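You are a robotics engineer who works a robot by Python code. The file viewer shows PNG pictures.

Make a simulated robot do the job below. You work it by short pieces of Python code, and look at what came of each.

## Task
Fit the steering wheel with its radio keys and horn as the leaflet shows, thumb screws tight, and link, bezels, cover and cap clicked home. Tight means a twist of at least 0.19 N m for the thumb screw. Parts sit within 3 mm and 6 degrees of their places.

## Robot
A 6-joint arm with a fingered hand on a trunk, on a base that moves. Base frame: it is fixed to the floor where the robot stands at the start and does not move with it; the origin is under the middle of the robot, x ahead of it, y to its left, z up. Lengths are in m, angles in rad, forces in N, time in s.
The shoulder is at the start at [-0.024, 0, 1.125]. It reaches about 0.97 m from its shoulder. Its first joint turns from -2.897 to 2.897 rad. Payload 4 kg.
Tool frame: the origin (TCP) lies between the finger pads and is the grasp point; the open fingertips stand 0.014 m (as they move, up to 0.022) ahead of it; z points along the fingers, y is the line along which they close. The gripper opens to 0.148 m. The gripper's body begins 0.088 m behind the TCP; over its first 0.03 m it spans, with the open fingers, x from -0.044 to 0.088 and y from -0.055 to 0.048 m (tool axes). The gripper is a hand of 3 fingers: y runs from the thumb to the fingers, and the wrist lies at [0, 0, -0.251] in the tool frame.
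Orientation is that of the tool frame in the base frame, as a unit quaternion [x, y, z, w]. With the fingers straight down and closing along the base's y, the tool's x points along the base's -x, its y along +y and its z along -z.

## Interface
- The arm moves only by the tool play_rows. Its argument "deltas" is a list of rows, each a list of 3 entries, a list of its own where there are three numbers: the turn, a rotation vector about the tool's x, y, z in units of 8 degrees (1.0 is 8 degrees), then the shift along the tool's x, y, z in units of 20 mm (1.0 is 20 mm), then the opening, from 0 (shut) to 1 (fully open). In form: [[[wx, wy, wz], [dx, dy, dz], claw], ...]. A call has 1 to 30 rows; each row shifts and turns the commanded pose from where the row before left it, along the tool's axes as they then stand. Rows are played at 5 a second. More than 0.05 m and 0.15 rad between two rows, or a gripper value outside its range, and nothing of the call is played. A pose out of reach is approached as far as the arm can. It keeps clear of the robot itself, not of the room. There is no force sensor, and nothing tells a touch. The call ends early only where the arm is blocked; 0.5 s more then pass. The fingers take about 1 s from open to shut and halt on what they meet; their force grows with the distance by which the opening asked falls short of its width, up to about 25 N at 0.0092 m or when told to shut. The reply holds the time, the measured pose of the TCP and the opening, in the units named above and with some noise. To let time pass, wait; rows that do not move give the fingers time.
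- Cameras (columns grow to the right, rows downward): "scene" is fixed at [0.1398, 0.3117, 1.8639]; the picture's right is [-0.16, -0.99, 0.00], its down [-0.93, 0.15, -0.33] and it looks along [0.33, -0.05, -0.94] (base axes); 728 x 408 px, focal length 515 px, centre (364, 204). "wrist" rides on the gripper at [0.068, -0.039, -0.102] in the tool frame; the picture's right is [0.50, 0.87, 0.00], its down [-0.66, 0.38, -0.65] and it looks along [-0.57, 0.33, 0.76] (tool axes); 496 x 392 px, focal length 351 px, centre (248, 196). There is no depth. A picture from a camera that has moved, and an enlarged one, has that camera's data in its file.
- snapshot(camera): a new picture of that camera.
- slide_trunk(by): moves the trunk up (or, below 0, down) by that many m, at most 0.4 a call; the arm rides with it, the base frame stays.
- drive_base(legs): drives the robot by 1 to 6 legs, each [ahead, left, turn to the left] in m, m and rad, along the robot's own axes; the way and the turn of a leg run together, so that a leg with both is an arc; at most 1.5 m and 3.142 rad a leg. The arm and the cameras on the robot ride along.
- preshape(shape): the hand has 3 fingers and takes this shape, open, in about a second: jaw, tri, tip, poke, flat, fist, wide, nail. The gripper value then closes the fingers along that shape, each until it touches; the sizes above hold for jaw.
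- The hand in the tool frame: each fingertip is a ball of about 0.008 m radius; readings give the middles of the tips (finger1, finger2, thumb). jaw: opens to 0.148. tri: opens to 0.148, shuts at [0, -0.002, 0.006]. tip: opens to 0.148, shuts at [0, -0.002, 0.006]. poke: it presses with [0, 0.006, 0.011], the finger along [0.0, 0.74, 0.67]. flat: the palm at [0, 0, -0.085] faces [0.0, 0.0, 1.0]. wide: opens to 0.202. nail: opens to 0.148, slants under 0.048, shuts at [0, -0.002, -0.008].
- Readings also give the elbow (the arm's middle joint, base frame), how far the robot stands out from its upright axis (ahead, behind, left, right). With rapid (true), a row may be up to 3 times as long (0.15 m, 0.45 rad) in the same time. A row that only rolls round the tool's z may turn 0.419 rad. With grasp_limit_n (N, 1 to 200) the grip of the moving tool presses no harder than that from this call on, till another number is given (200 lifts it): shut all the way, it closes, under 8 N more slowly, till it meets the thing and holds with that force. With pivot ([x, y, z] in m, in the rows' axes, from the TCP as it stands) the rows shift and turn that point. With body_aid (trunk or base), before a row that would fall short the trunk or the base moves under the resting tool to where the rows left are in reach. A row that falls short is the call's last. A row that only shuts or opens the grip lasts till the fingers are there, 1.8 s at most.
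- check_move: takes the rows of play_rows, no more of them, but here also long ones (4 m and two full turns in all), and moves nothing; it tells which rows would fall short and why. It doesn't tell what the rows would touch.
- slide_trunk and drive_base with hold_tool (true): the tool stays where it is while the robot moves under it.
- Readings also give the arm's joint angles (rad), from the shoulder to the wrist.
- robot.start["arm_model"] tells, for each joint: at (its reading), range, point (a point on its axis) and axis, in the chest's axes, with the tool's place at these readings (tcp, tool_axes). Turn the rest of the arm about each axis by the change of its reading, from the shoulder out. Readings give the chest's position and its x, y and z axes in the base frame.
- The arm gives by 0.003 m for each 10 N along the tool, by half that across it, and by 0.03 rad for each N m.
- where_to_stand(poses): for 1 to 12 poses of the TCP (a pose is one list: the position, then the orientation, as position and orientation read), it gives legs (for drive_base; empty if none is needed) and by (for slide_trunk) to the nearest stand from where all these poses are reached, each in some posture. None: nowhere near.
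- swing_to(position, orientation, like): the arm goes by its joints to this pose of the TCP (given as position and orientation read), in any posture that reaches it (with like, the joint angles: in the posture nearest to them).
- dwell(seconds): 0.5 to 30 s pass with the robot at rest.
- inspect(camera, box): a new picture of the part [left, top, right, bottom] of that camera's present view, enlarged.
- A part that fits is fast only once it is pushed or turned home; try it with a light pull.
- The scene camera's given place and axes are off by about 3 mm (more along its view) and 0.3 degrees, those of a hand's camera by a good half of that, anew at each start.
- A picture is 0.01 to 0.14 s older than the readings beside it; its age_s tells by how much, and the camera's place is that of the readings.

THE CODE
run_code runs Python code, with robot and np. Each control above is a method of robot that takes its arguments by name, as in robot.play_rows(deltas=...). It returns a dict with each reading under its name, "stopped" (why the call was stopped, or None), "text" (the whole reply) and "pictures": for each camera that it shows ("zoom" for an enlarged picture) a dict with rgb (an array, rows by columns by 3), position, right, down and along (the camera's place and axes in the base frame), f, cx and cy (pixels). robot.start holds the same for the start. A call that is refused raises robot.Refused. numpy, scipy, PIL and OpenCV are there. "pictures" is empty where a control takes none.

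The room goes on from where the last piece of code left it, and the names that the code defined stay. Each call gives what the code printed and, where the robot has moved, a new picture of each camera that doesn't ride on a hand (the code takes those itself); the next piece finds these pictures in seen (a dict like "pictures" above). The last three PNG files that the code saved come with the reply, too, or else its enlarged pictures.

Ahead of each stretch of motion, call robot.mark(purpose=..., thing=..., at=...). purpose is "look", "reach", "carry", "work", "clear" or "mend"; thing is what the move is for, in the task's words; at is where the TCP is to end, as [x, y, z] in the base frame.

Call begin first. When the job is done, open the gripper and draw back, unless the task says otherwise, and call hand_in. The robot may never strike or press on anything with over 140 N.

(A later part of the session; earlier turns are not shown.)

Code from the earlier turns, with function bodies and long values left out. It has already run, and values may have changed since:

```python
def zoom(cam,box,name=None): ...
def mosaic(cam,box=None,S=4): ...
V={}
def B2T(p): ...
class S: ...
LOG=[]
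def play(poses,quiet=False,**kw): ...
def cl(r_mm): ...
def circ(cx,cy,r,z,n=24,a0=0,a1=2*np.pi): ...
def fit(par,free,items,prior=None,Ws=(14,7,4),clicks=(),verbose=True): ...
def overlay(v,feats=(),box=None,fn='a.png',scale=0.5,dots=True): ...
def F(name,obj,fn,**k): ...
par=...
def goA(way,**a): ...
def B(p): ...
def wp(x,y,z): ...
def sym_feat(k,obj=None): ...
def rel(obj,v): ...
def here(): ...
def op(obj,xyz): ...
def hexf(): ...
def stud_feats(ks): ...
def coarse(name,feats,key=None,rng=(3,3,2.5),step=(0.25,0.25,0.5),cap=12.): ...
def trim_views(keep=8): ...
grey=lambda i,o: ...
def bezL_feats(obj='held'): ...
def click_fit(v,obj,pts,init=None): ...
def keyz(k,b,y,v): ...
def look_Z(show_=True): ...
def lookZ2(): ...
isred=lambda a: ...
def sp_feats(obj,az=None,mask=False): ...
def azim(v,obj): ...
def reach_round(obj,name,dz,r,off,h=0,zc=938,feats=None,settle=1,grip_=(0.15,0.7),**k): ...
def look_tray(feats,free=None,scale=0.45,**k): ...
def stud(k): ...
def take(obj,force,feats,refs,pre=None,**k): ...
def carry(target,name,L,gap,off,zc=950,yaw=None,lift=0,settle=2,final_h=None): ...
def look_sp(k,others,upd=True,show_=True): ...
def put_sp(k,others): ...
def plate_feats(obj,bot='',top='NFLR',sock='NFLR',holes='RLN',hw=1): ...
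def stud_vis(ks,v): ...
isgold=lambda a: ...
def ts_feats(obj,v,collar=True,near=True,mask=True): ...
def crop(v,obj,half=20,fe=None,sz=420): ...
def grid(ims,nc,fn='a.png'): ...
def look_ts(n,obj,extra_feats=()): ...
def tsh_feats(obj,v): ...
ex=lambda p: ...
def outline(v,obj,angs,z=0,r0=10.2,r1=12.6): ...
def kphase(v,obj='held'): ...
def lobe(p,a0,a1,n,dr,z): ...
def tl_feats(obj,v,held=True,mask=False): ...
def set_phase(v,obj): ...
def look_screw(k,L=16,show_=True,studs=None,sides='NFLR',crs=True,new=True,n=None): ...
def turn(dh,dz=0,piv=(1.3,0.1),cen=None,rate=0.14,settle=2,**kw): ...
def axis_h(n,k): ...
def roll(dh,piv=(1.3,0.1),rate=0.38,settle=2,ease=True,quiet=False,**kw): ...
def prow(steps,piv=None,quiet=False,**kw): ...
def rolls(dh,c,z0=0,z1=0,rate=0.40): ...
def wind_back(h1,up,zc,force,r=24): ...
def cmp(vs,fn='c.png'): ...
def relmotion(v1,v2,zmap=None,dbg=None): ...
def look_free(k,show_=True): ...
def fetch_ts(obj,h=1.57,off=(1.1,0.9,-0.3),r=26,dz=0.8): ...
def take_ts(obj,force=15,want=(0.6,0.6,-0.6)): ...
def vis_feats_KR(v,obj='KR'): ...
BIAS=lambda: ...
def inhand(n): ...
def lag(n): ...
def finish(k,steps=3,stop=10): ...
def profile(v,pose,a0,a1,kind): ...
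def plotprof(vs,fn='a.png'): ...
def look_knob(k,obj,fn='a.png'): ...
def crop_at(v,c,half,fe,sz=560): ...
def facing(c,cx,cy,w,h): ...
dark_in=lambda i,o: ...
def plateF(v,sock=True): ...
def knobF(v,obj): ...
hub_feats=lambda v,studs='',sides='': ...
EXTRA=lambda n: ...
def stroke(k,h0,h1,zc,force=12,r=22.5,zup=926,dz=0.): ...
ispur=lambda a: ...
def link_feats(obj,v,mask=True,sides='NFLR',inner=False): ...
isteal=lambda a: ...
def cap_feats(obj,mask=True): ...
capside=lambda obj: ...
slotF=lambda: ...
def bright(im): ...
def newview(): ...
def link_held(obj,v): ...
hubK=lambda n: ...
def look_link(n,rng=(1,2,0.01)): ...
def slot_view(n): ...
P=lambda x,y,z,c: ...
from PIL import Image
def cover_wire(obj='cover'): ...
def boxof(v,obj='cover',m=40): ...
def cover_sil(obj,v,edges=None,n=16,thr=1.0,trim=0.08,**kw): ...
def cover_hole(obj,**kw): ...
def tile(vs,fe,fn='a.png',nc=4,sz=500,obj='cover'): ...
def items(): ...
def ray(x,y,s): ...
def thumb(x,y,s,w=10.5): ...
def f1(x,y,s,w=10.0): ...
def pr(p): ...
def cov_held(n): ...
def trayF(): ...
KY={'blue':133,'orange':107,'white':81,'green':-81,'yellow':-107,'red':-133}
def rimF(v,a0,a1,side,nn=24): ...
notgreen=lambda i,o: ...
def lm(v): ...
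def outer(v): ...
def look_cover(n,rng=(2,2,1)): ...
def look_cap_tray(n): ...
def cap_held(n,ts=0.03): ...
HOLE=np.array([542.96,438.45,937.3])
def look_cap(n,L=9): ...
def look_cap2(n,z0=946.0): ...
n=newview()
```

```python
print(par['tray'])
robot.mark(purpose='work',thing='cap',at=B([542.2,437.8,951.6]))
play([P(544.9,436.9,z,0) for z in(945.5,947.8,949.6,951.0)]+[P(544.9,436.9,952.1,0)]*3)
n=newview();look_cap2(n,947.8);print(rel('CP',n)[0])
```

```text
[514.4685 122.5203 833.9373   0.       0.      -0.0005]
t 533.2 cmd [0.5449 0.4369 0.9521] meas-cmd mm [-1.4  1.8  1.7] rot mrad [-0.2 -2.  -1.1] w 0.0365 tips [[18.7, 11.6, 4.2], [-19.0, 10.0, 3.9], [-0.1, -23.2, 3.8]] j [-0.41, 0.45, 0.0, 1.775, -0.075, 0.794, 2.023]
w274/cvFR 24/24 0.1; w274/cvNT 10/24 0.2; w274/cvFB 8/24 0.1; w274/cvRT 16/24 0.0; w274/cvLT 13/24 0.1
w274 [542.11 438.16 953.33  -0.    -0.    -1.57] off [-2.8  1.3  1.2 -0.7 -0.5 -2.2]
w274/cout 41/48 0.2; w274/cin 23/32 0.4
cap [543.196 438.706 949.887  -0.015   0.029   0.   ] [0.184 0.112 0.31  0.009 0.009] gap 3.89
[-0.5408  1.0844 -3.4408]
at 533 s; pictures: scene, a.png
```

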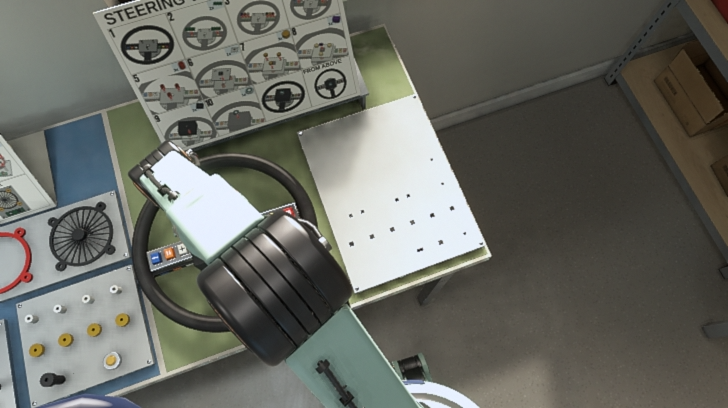

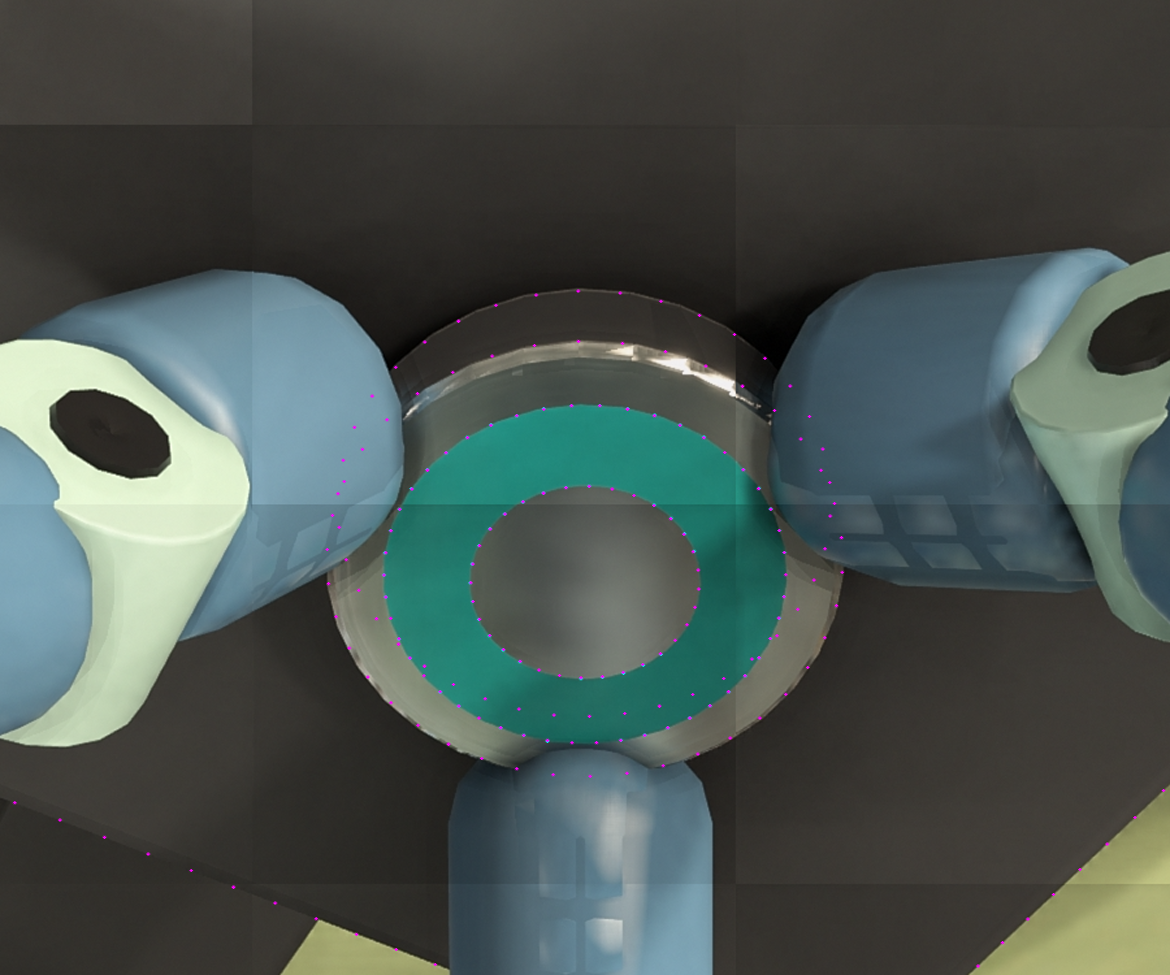

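```python
robot.mark(purpose='mend',thing='cap',at=B([542.9,438.4,965]))
play([P(544.8,436.8,950.3,0),P(544.8,436.8,950.3,cl(33)),P(544.8,436.8,950.6,cl(33)),P(544.9,436.9,953,cl(33))])
assert S.last['width']>0.043
play([P(545.0,437.0,959,cl(33)),P(545.1,437.1,965,cl(33)),P(545.1,437.1,966,cl(31)),P(545.1,437.1,966,cl(24))])
n=newview();look_cap2(n,948.3)
```

```text
t 535.0 cmd [0.5449 0.4369 0.953 ] meas-cmd mm [-0.9  2.7  2.7] rot mrad [-0.2 -2.  -1.1] w 0.0498 tips [[28.1, 15.5, 6.3], [-29.6, 16.3, 5.7], [0.0, -33.6, 5.9]] j [-0.412, 0.447, 0.0, 1.775, -0.075, 0.798, 2.023]
t 536.8 cmd [0.5451 0.4371 0.966 ] meas-cmd mm [-1.   2.6  1.4] rot mrad [-0.2 -2.  -1.1] w 0.0308 tips [[20.0, 11.1, 6.6], [-19.8, 11.5, 6.9], [0.2, -24.0, 5.5]] j [-0.41, 0.428, 0.0, 1.766, -0.072, 0.826, 2.019]
w275/cvFR 24/24 0.0; w275/cvNT 6/24 0.6; w275/cvFB 6/24 0.2; w275/cvRT 15/24 0.0; w275/cvLT 15/24 0.1
w275 [543.06 437.91 967.29  -0.    -0.    -1.57] off [-2.   0.8  1.3 -0.2 -1.3 -2.6]
w275/cout 32/48 0.2; w275/cin 30/32 0.6
cap [542.963 438.569 947.58   -0.001   0.003   0.   ] [0.207 0.127 0.394 0.011 0.011] gap 1.58
at 537 s; pictures: scene, a.png
```

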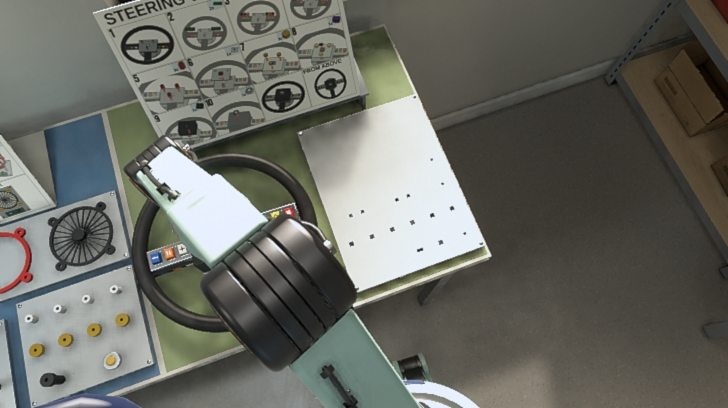

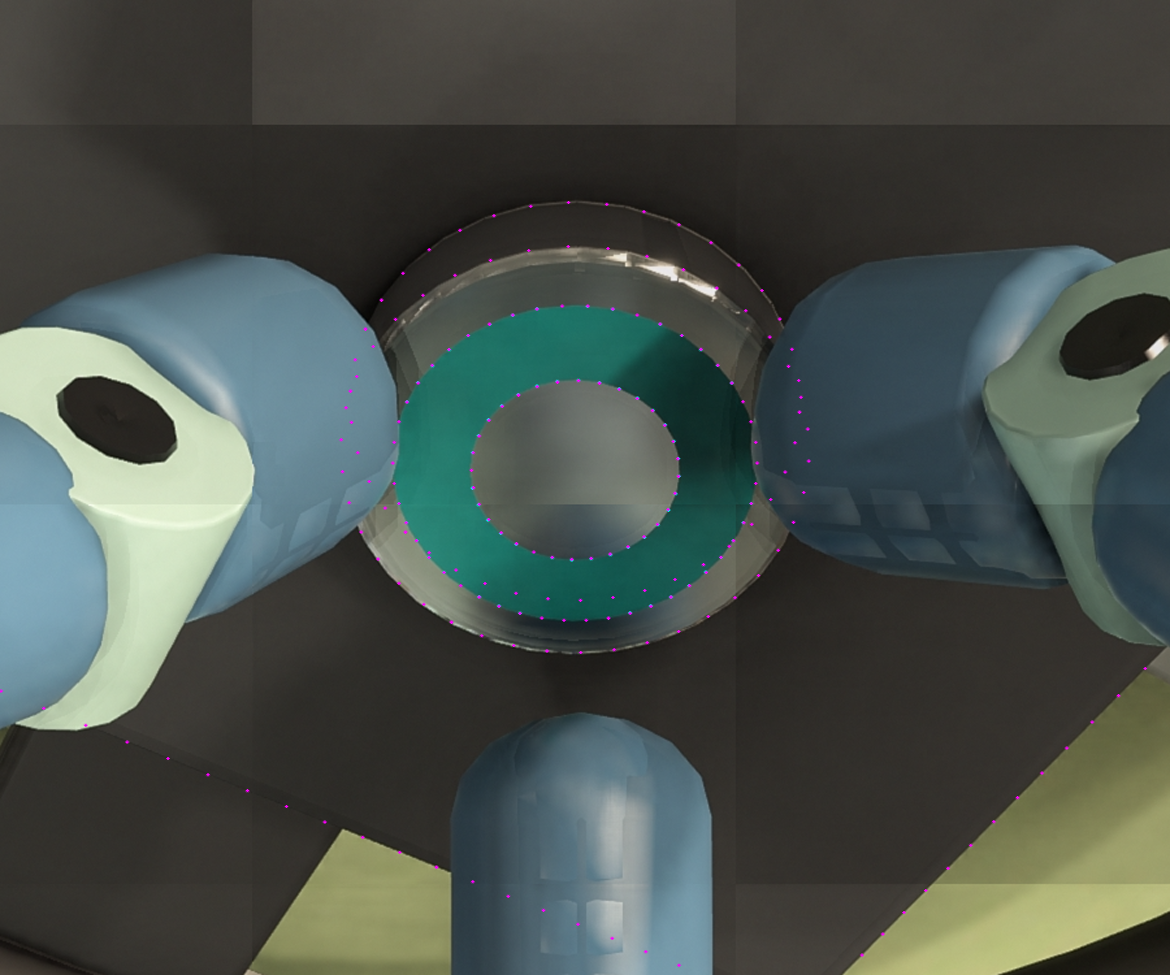

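```python
robot.mark(purpose='work',thing='cap',at=B([542.9,438.4,960.5]))
play([P(545.1,437.3,965.5,cl(12)),P(545.1,437.3,964.5,0),P(545.1,437.3,962.5,0)]+[P(545.1,437.3,z,0) for z in(960,958,956,954,952.5,951.3)]+[P(545.1,437.3,951.3,0)]*3)
n=newview();look_cap2(n,946.5)
```

```text
t 540.0 cmd [0.5451 0.4373 0.9513] meas-cmd mm [-1.7  2.4  8.5] rot mrad [ 3.4 -6.3 -3.3] w 0.0001 tips [[5.3, 2.7, 4.7], [-4.7, 3.3, 4.5], [0.4, -5.1, 5.0]] j [-0.41, 0.442, 0.0, 1.77, -0.072, 0.805, 2.021]
w276/cvFR 23/24 0.1; w276/cvNT 5/24 0.2; w276/cvFB 6/24 0.2; w276/cvRT 12/24 0.1; w276/cvLT 18/24 0.0
w276 [542.89 438.83 959.75   0.    -0.    -1.57] off [-2.2  1.5  8.5  3.  -4.9 -2.9]
w276/cout 2/48 0.0
cap [542.96  438.453 944.539  -0.      0.      0.   ] [0.3   0.268 0.589 0.019 0.018] gap -1.46
at 540 s; pictures: scene, a.png
```

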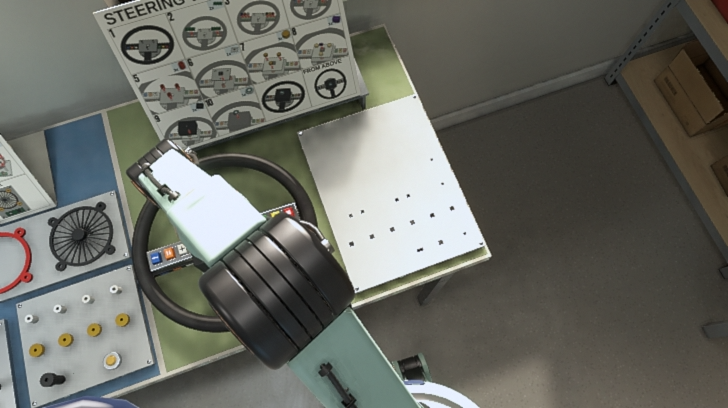

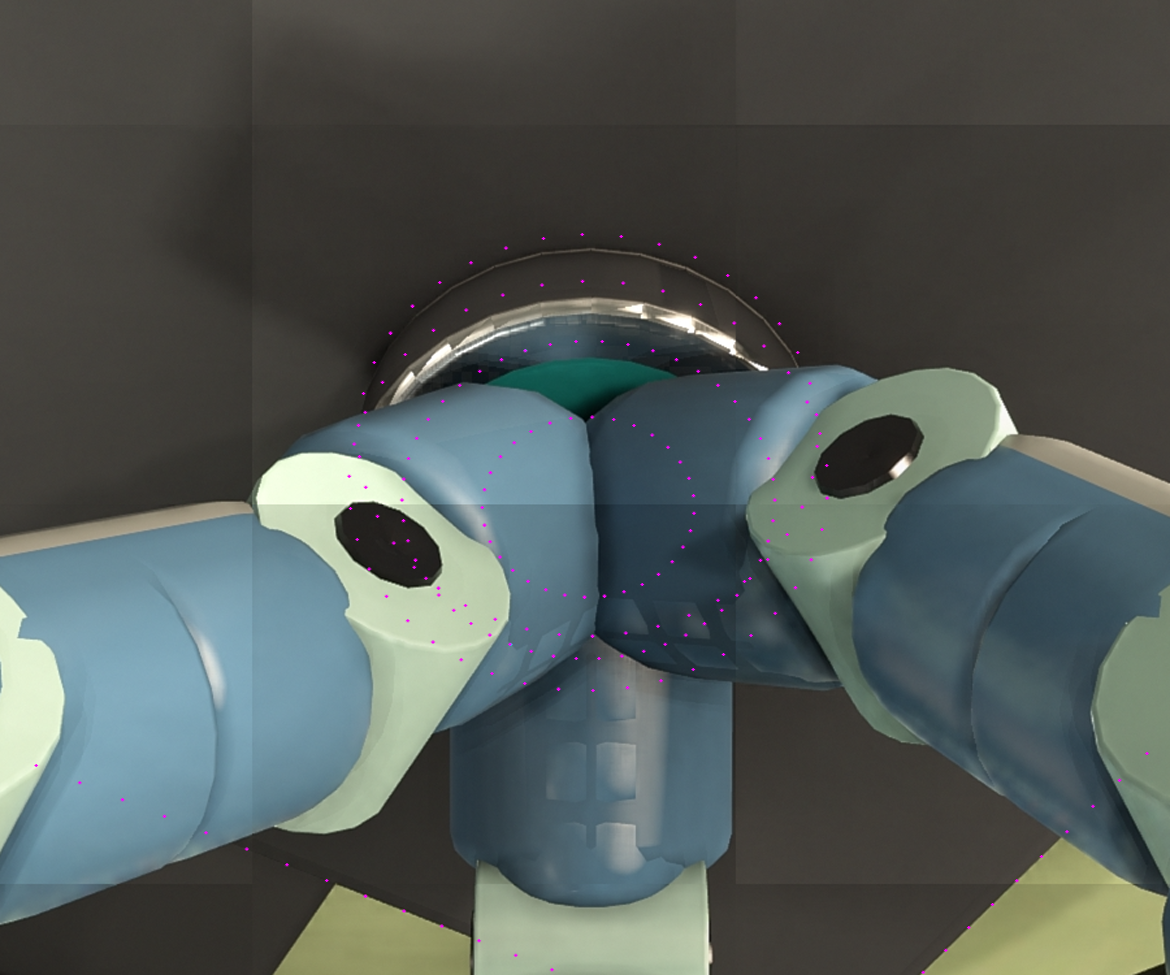

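```python
def cap_arc(n,z0=947):
    par['CP']=np.r_[HOLE[:2],z0,0,0,0];az=np.radians(30)
    fa=[F('t','CP',lambda p:circ(0,0,p['cd'][0],0,14,az-0.38,az+0.38),thr=1.5,test=lambda i,o:isteal(i)&~isteal(o),mask=False),
        F('b','CP',lambda p:circ(0,0,18,-8.5,30,az-0.95,az+0.95),thr=1.0,mask=False)]
    sd_=fit(par,{'CP':[0,1,2]},[(n,f) for f in fa],lambda p:[[(p['CP'][:2]-HOLE[:2])@[np.cos(az),np.sin(az)]/0.01]],Ws=(6,4,3),verbose=False)
    print(n,par['CP'].round(2));return fa
for v in('w271','w273','w275','w276'): fa=cap_arc(v)
overlay(n,fa,(800,340,1200,560),'a.png',scale=3)
```

```text
w271 [543.07 438.25 947.9    0.     0.     0.  ]
w273 [542.9  438.56 946.67   0.     0.     0.  ]
w275 [542.92 438.52 947.21   0.     0.     0.  ]
w276 [542.95 438.47 946.87   0.     0.     0.  ]
at 540 s; pictures: a.png
```

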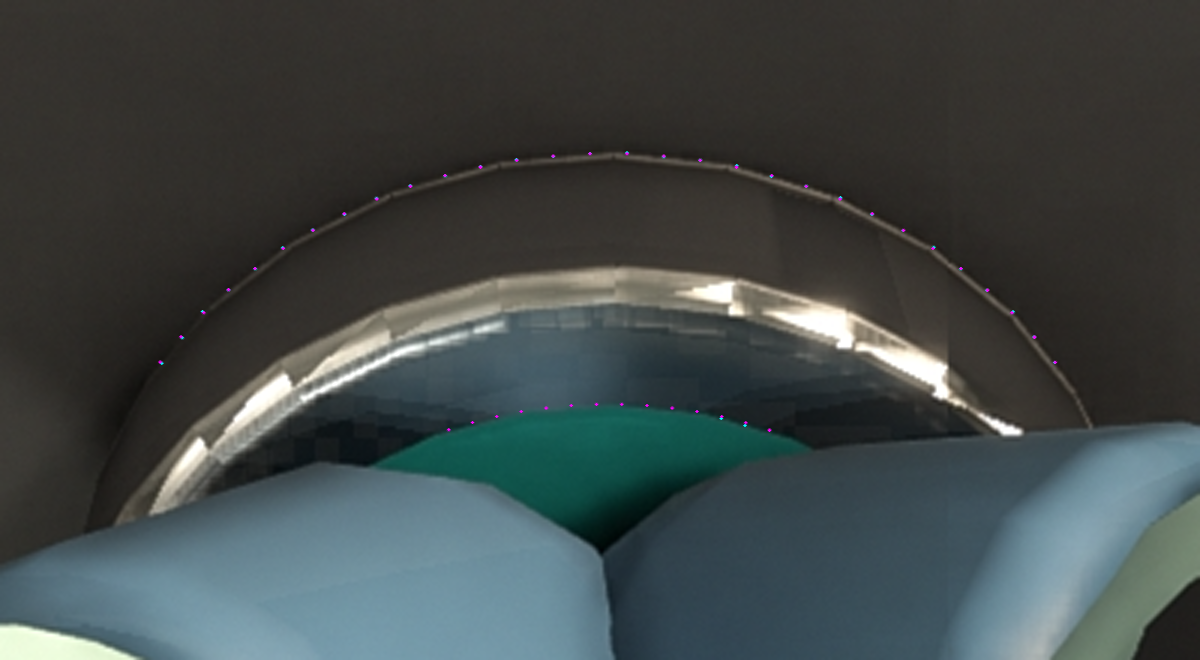

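```python
print((1000*B2T(S.p)).round(1),S.claw,S.last['time_s'])
robot.mark(purpose='work',thing='cap',at=B([542.9,438.4,959.3]))
play([P(545.1,437.2,z,0) for z in(950.0,948.7)]+[P(545.1,437.2,947.6,0)]*3)
n=newview();look_cap2(n,946.8);fa=cap_arc(n,946.8)
overlay(n,fa,(800,340,1200,560),'a.png',scale=3)
```

```text
[545.1 437.3 951.3] 0 540.0
t 541.1 cmd [0.5451 0.4372 0.9476] meas-cmd mm [-1.7  2.6 12.1] rot mrad [ 3.4 -6.3 -3.3] w 0.0001 tips [[5.3, 2.7, 4.7], [-4.7, 3.3, 4.5], [0.4, -5.1, 5.0]] j [-0.41, 0.443, 0.0, 1.77, -0.072, 0.803, 2.021]
w277/cvFR 23/24 0.0; w277/cvNT 5/24 0.4; w277/cvFB 7/24 0.2; w277/cvRT 14/24 0.1; w277/cvLT 18/24 0.0
w277 [542.89 438.88 959.61   0.    -0.01  -1.57] off [-2.2  1.7 12.   3.4 -5.9 -3. ]
w277/cout 1/48 0.0
cap [542.96 438.45 946.27   0.    -0.     0.  ] [0.3   0.3   0.655 0.02  0.02 ] gap 0.27
w277 [542.95 438.47 946.72   0.     0.     0.  ]
at 541 s; pictures: scene, a.png
```

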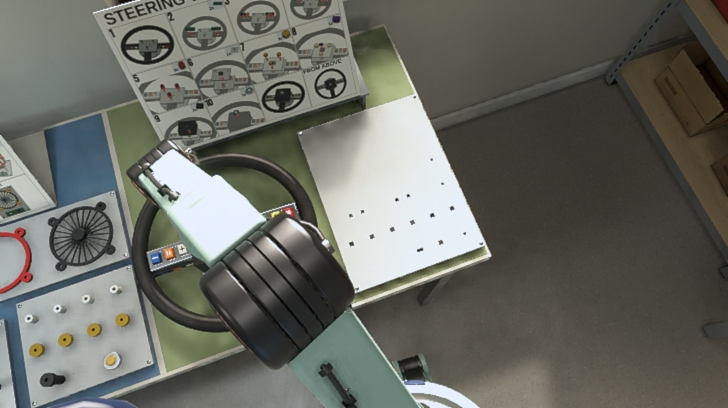

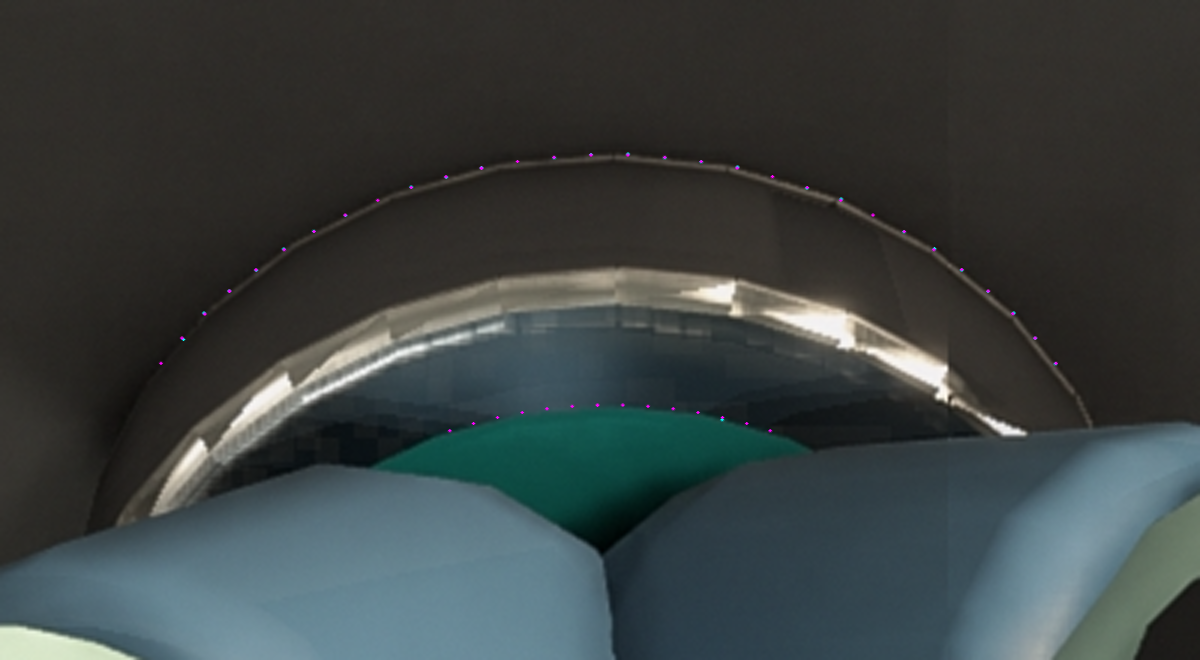

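```python
robot.mark(purpose='reach',thing='cap',at=B([542.9,438.4,951.4]))
play([P(545.1,437.2,953,0),P(545.1,437.2,959,0),P(545.1,437.2,963,0),P(545.1,437.2,963.5,cl(16)),P(545.1,437.2,963,cl(30)),P(545.1,437.2,961.5,cl(32))],quiet=True)
assert S.last['width']>0.041,S.last['width']
play([P(545.0,437.1,957,cl(32)),P(545.0,437.1,952.5,cl(31))]+[P(545.0,437.1,949.8,cl(30))]*3)
n=newview();look_cap2(n,946.8);cap_arc(n,946.8);cp0=par['CP'].copy()
```

```text
t 545.1 cmd [0.545  0.4371 0.9498] meas-cmd mm [-1.4  1.9  2. ] rot mrad [ 1.8 -2.2 -3.1] w 0.0448 tips [[26.6, 15.3, 5.3], [-25.9, 15.8, 5.4], [0.0, -28.9, 5.6]] j [-0.408, 0.454, 0.0, 1.777, -0.073, 0.789, 2.021]
w278/cvFR 24/24 0.0; w278/cvNT 14/24 0.1; w278/cvFB 5/24 0.3; w278/cvRT 17/24 0.0; w278/cvLT 12/24 0.1
w278 [542.8  438.16 951.51   0.    -0.    -1.57] off [-2.2  1.1  1.7  0.9 -1.4 -3.1]
w278/cout 40/48 0.3; w278/cin 27/32 0.5
cap [542.895 438.39  946.787   0.002  -0.001   0.   ] [0.197 0.115 0.326 0.009 0.009] gap 0.79
w278 [542.96 438.45 946.9    0.     0.     0.  ]
at 545 s; pictures: scene, a.png
```

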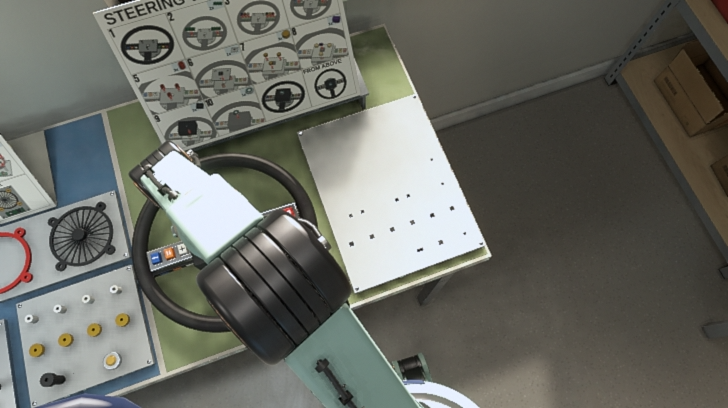

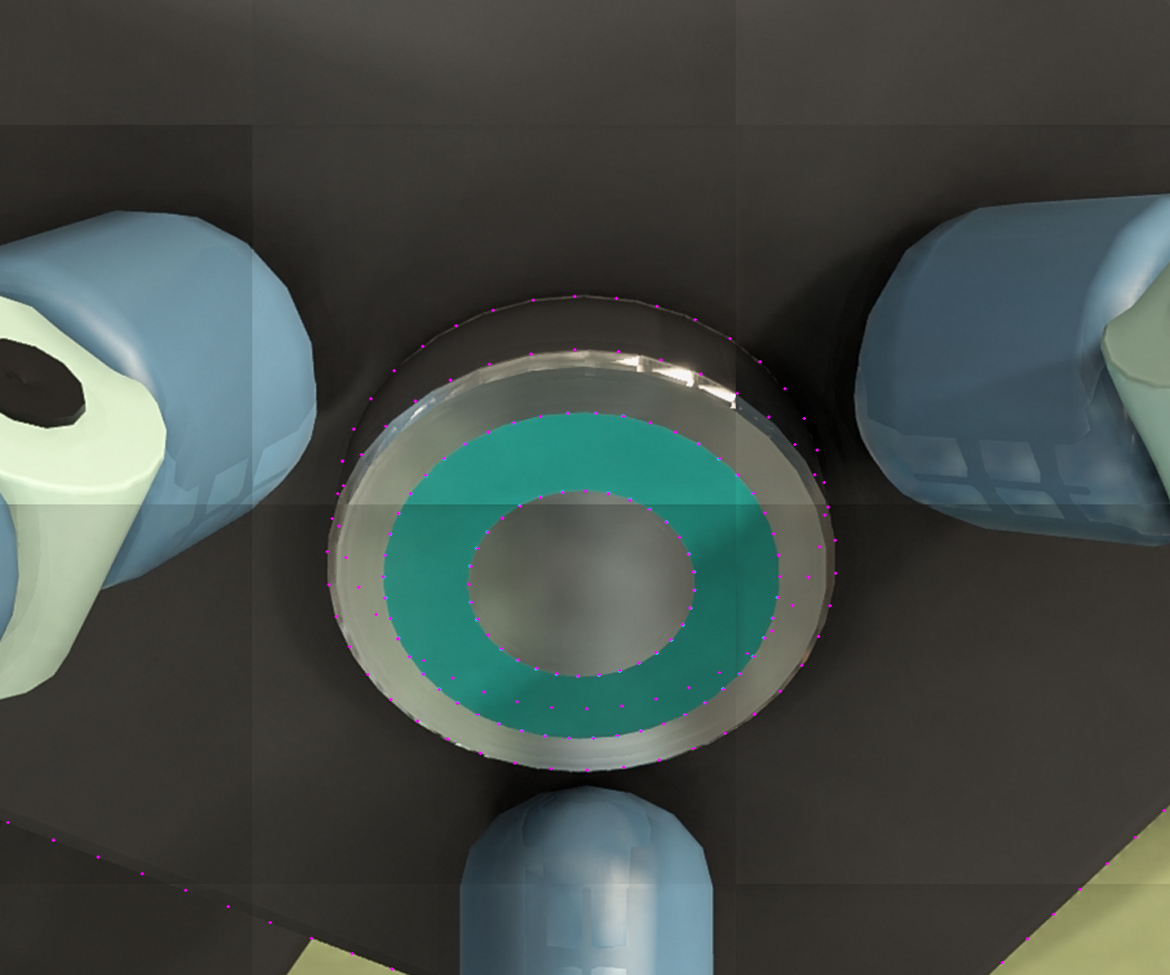

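```python
robot.mark(purpose='work',thing='cap',at=B([542.9,438.4,952]))
play([P(545.1,437.2,949.8,cl(26)),P(545.1,437.2,949.8,cl(18)),P(545.1,437.2,949.8,cl(18)),P(545.3,437.3,951.0,cl(18))]+[P(545.4,437.3,952.2,cl(18))]*3,grasp_limit_n=7)
n=newview();look_cap2(n,947.2);cap_arc(n,947.0)
```

```text
t 547.1 cmd [0.5454 0.4373 0.9522] meas-cmd mm [-1.5  0.6  0.8] rot mrad [-0.2 -2.  -3.1] w 0.037 tips [[19.7, 10.2, 3.7], [-21.6, 13.1, 4.7], [-0.2, -23.4, 4.4]] j [-0.408, 0.452, 0.0, 1.777, -0.073, 0.791, 2.019]
w279/cvFR 23/24 0.1; w279/cvNT 13/24 0.0; w279/cvFB 8/24 0.3; w279/cvRT 15/24 0.1; w279/cvLT 13/24 0.1
w279 [542.86 437.82 951.95  -0.    -0.    -1.57] off [-2.5  0.5 -0.2 -0.2 -0.9 -2.9]
w279/cout 41/48 0.4; w279/cin 31/32 0.5
cap [542.875 438.409 946.759   0.002   0.      0.   ] [0.191 0.114 0.319 0.009 0.009] gap 0.76
w279 [542.94 438.48 946.88   0.     0.     0.  ]
at 547 s; pictures: scene, a.png
```

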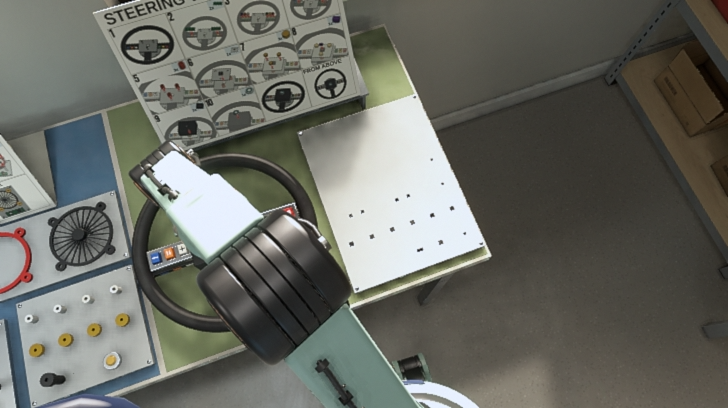

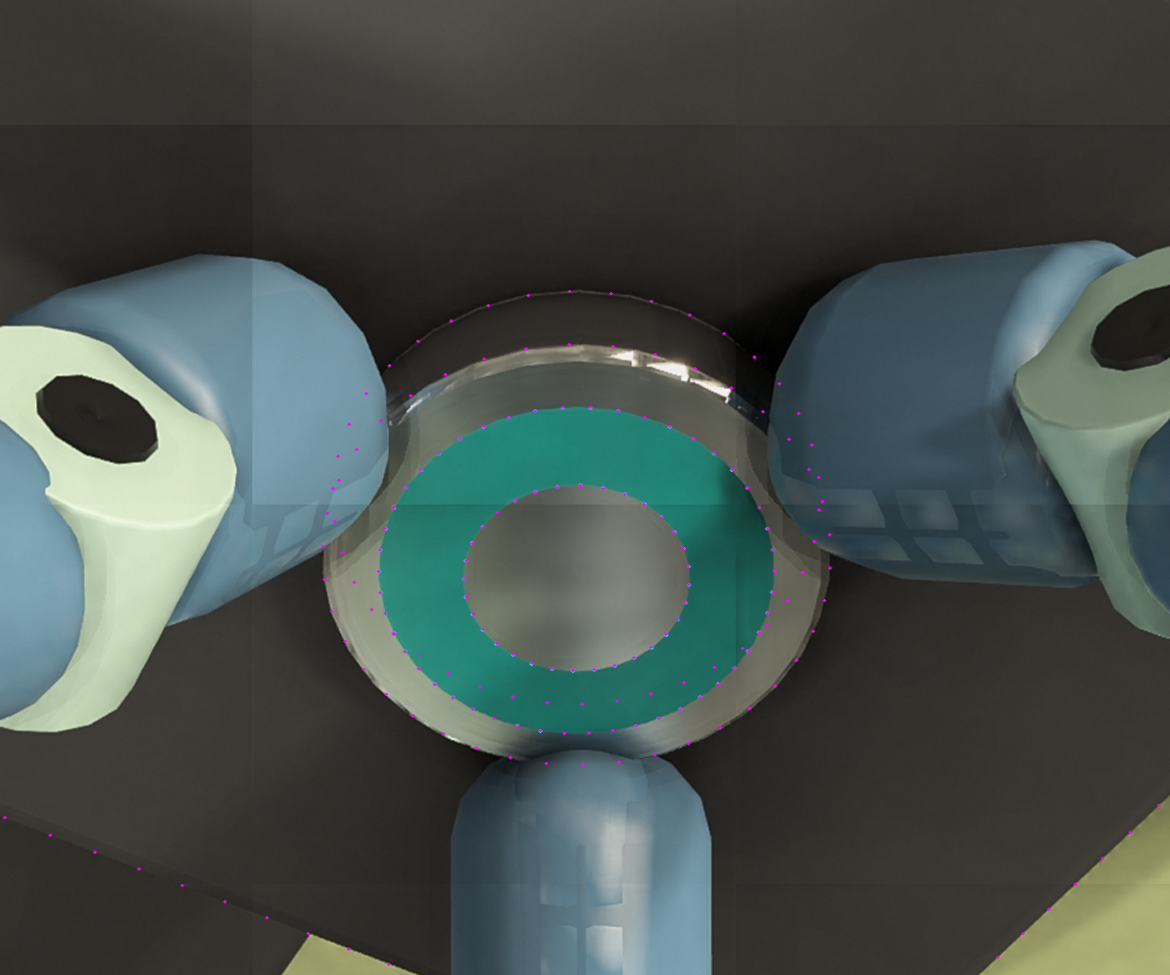

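```python
robot.mark(purpose='clear',thing='cap',at=B([440,170,1060]))
play([P(545.2,437.2,950.8,cl(33)),P(545.2,437.2,950.8,cl(34)),P(545.2,437.2,951.5,cl(36))],grasp_limit_n=25,quiet=True)
assert S.last['width']>0.043,S.last['width']
a=here()
goA([[a[0],a[1],1030],[440,170,1060]],claw=1.0,vmax=0.04,v0=0.008,v1=0.004,blend=0.05,settle=2,grip=(0.0,0.6))
V['s3']=mosaic('scene',(120,140,330,340),6)
Image.fromarray(V['s3']['rgb']).save('a.png')
par['CS']=par['CW'].copy();par['CP']=np.array([542.9,438.4,946.8,0,0,0.])
sd=fit(par,{'CS':[0,1,2,5]},[('s3',f) for f in cover_sil('CS','s3')],None,Ws=(4,3));print('cover',par['CS'].round(3),np.round(sd['CS'],3))
sd=fit(par,{'CP':[0,1]},[('s3',f) for f in cap_feats('CP',mask=False)],None,Ws=(4,3));print('cap',par['CP'].round(2))
for k,y in KY.items():
    par['X'+k]=par['Q'+k].copy();fit(par,{'X'+k:[0,1]},[('s3',sym_feat(k,'X'+k))],Ws=(4,3),verbose=False);print(k,(par['X'+k][:2]-wp(0,y,0)[:2]).round(2))
zoom('scene',(245,55,365,130),'b.png')
zoom('scene',(90,0,365,165),'c.png')
```

```text
t 551.6 cmd [0.4423 0.1687 1.0584] meas-cmd mm [-2.1  1.8  0.2] rot mrad [ 1.8 -2.2 -3.1] w 0.1468 tips [[70.9, 41.1, 6.1], [-71.3, 41.3, 6.0], [-0.5, -82.0, 5.7]] j [0.208, -0.021, 0.0, 2.129, 0.037, 0.902, 1.333]
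s3/cvNL 16/16 0.0; s3/cvFR 12/16 0.1; s3/cvNB 16/16 0.1; s3/cvFT 16/16 0.0; s3/cvRB 1/16 3.2; s3/cvLT 15/16 0.0
cover [542.998 438.707 936.551   0.      0.      0.   ] [0.548 0.338 1.479 0.004]
s3/cout 24/48 0.2; s3/cin 29/32 0.1
cap [542.58 438.6  946.8    0.     0.     0.  ]
blue [0.09 0.35]
orange [0.6  0.27]
white [-0.33 -0.08]
green [0.89 0.43]
yellow [-0.33  0.54]
red [-0.58  0.38]
at 552 s; pictures: scene, a.png, b.png, c.png
```

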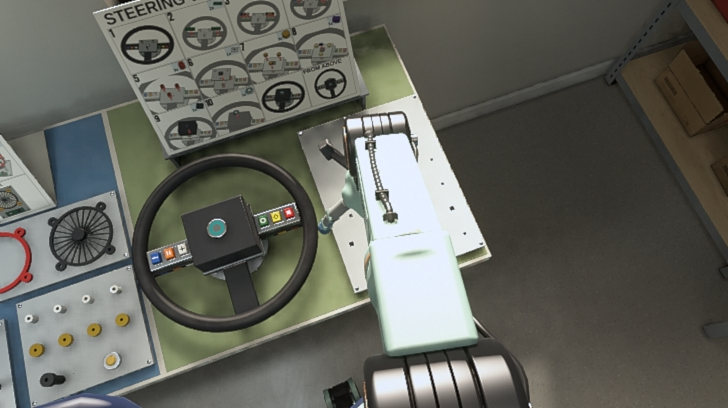

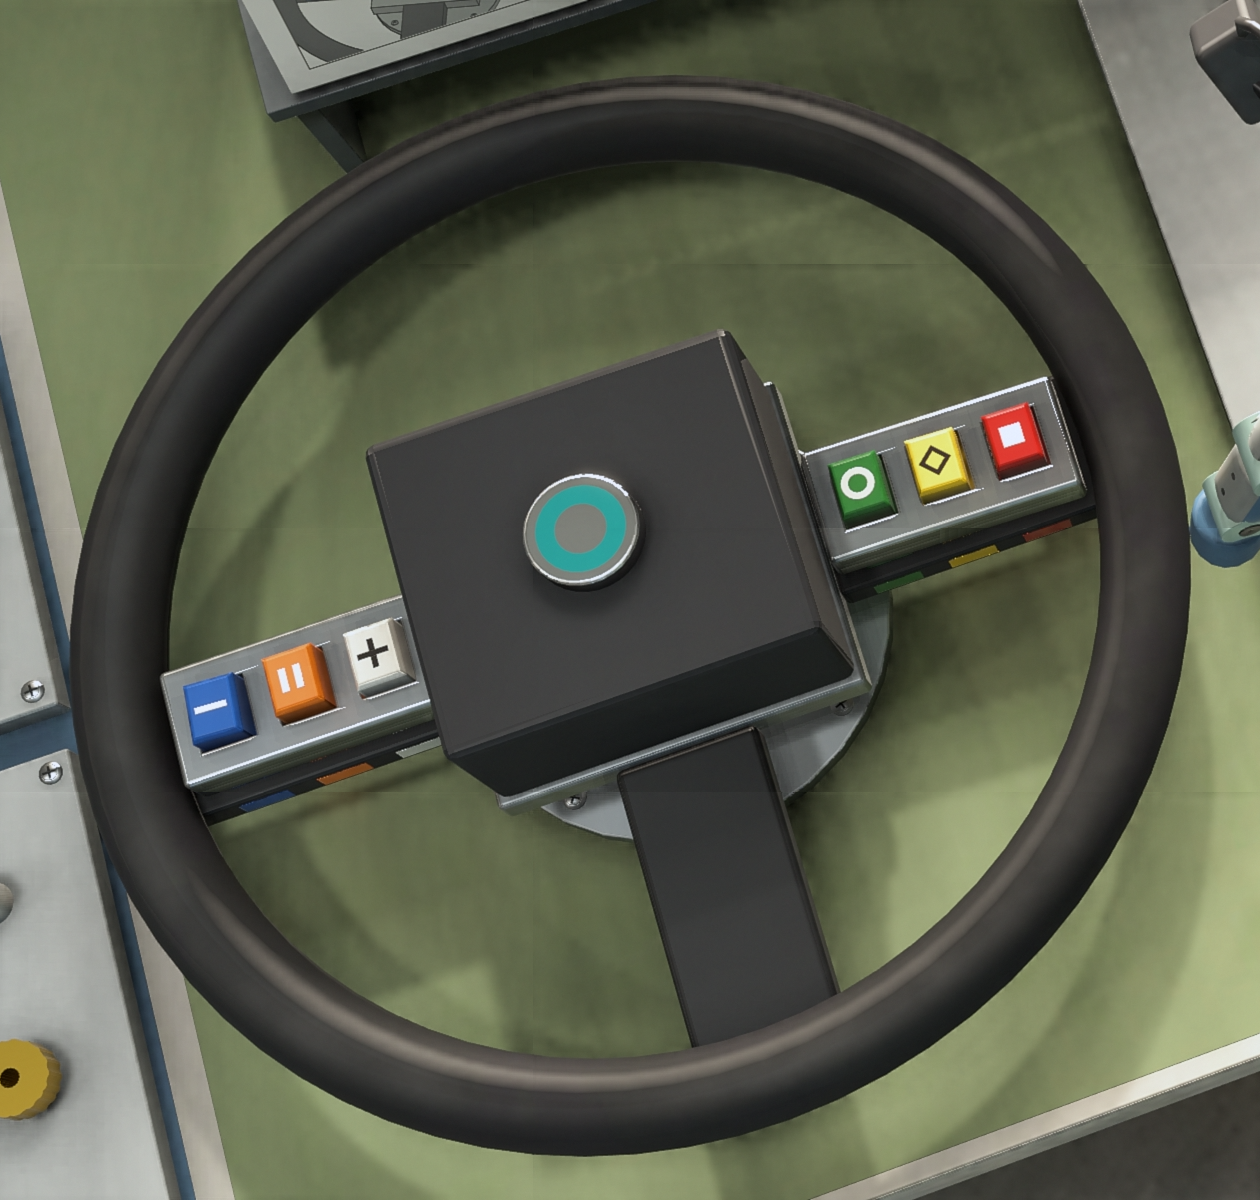

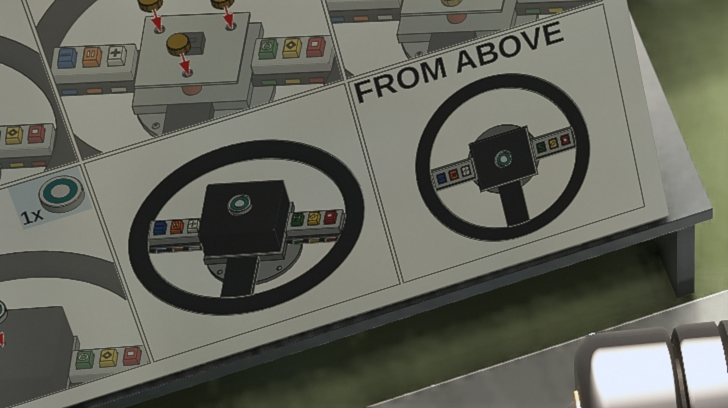

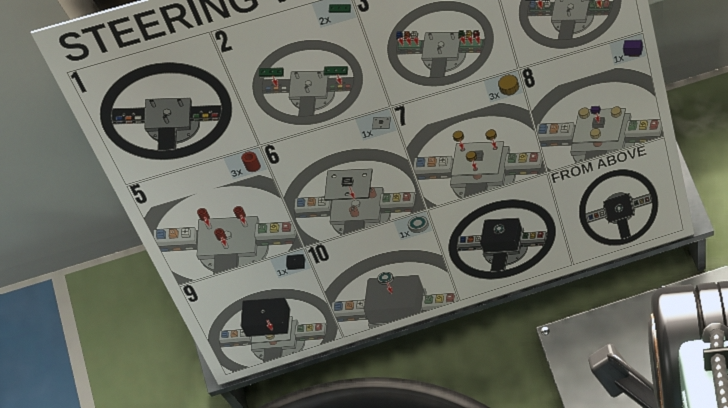

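Request:
hand_in()

```text
Handed in.
```

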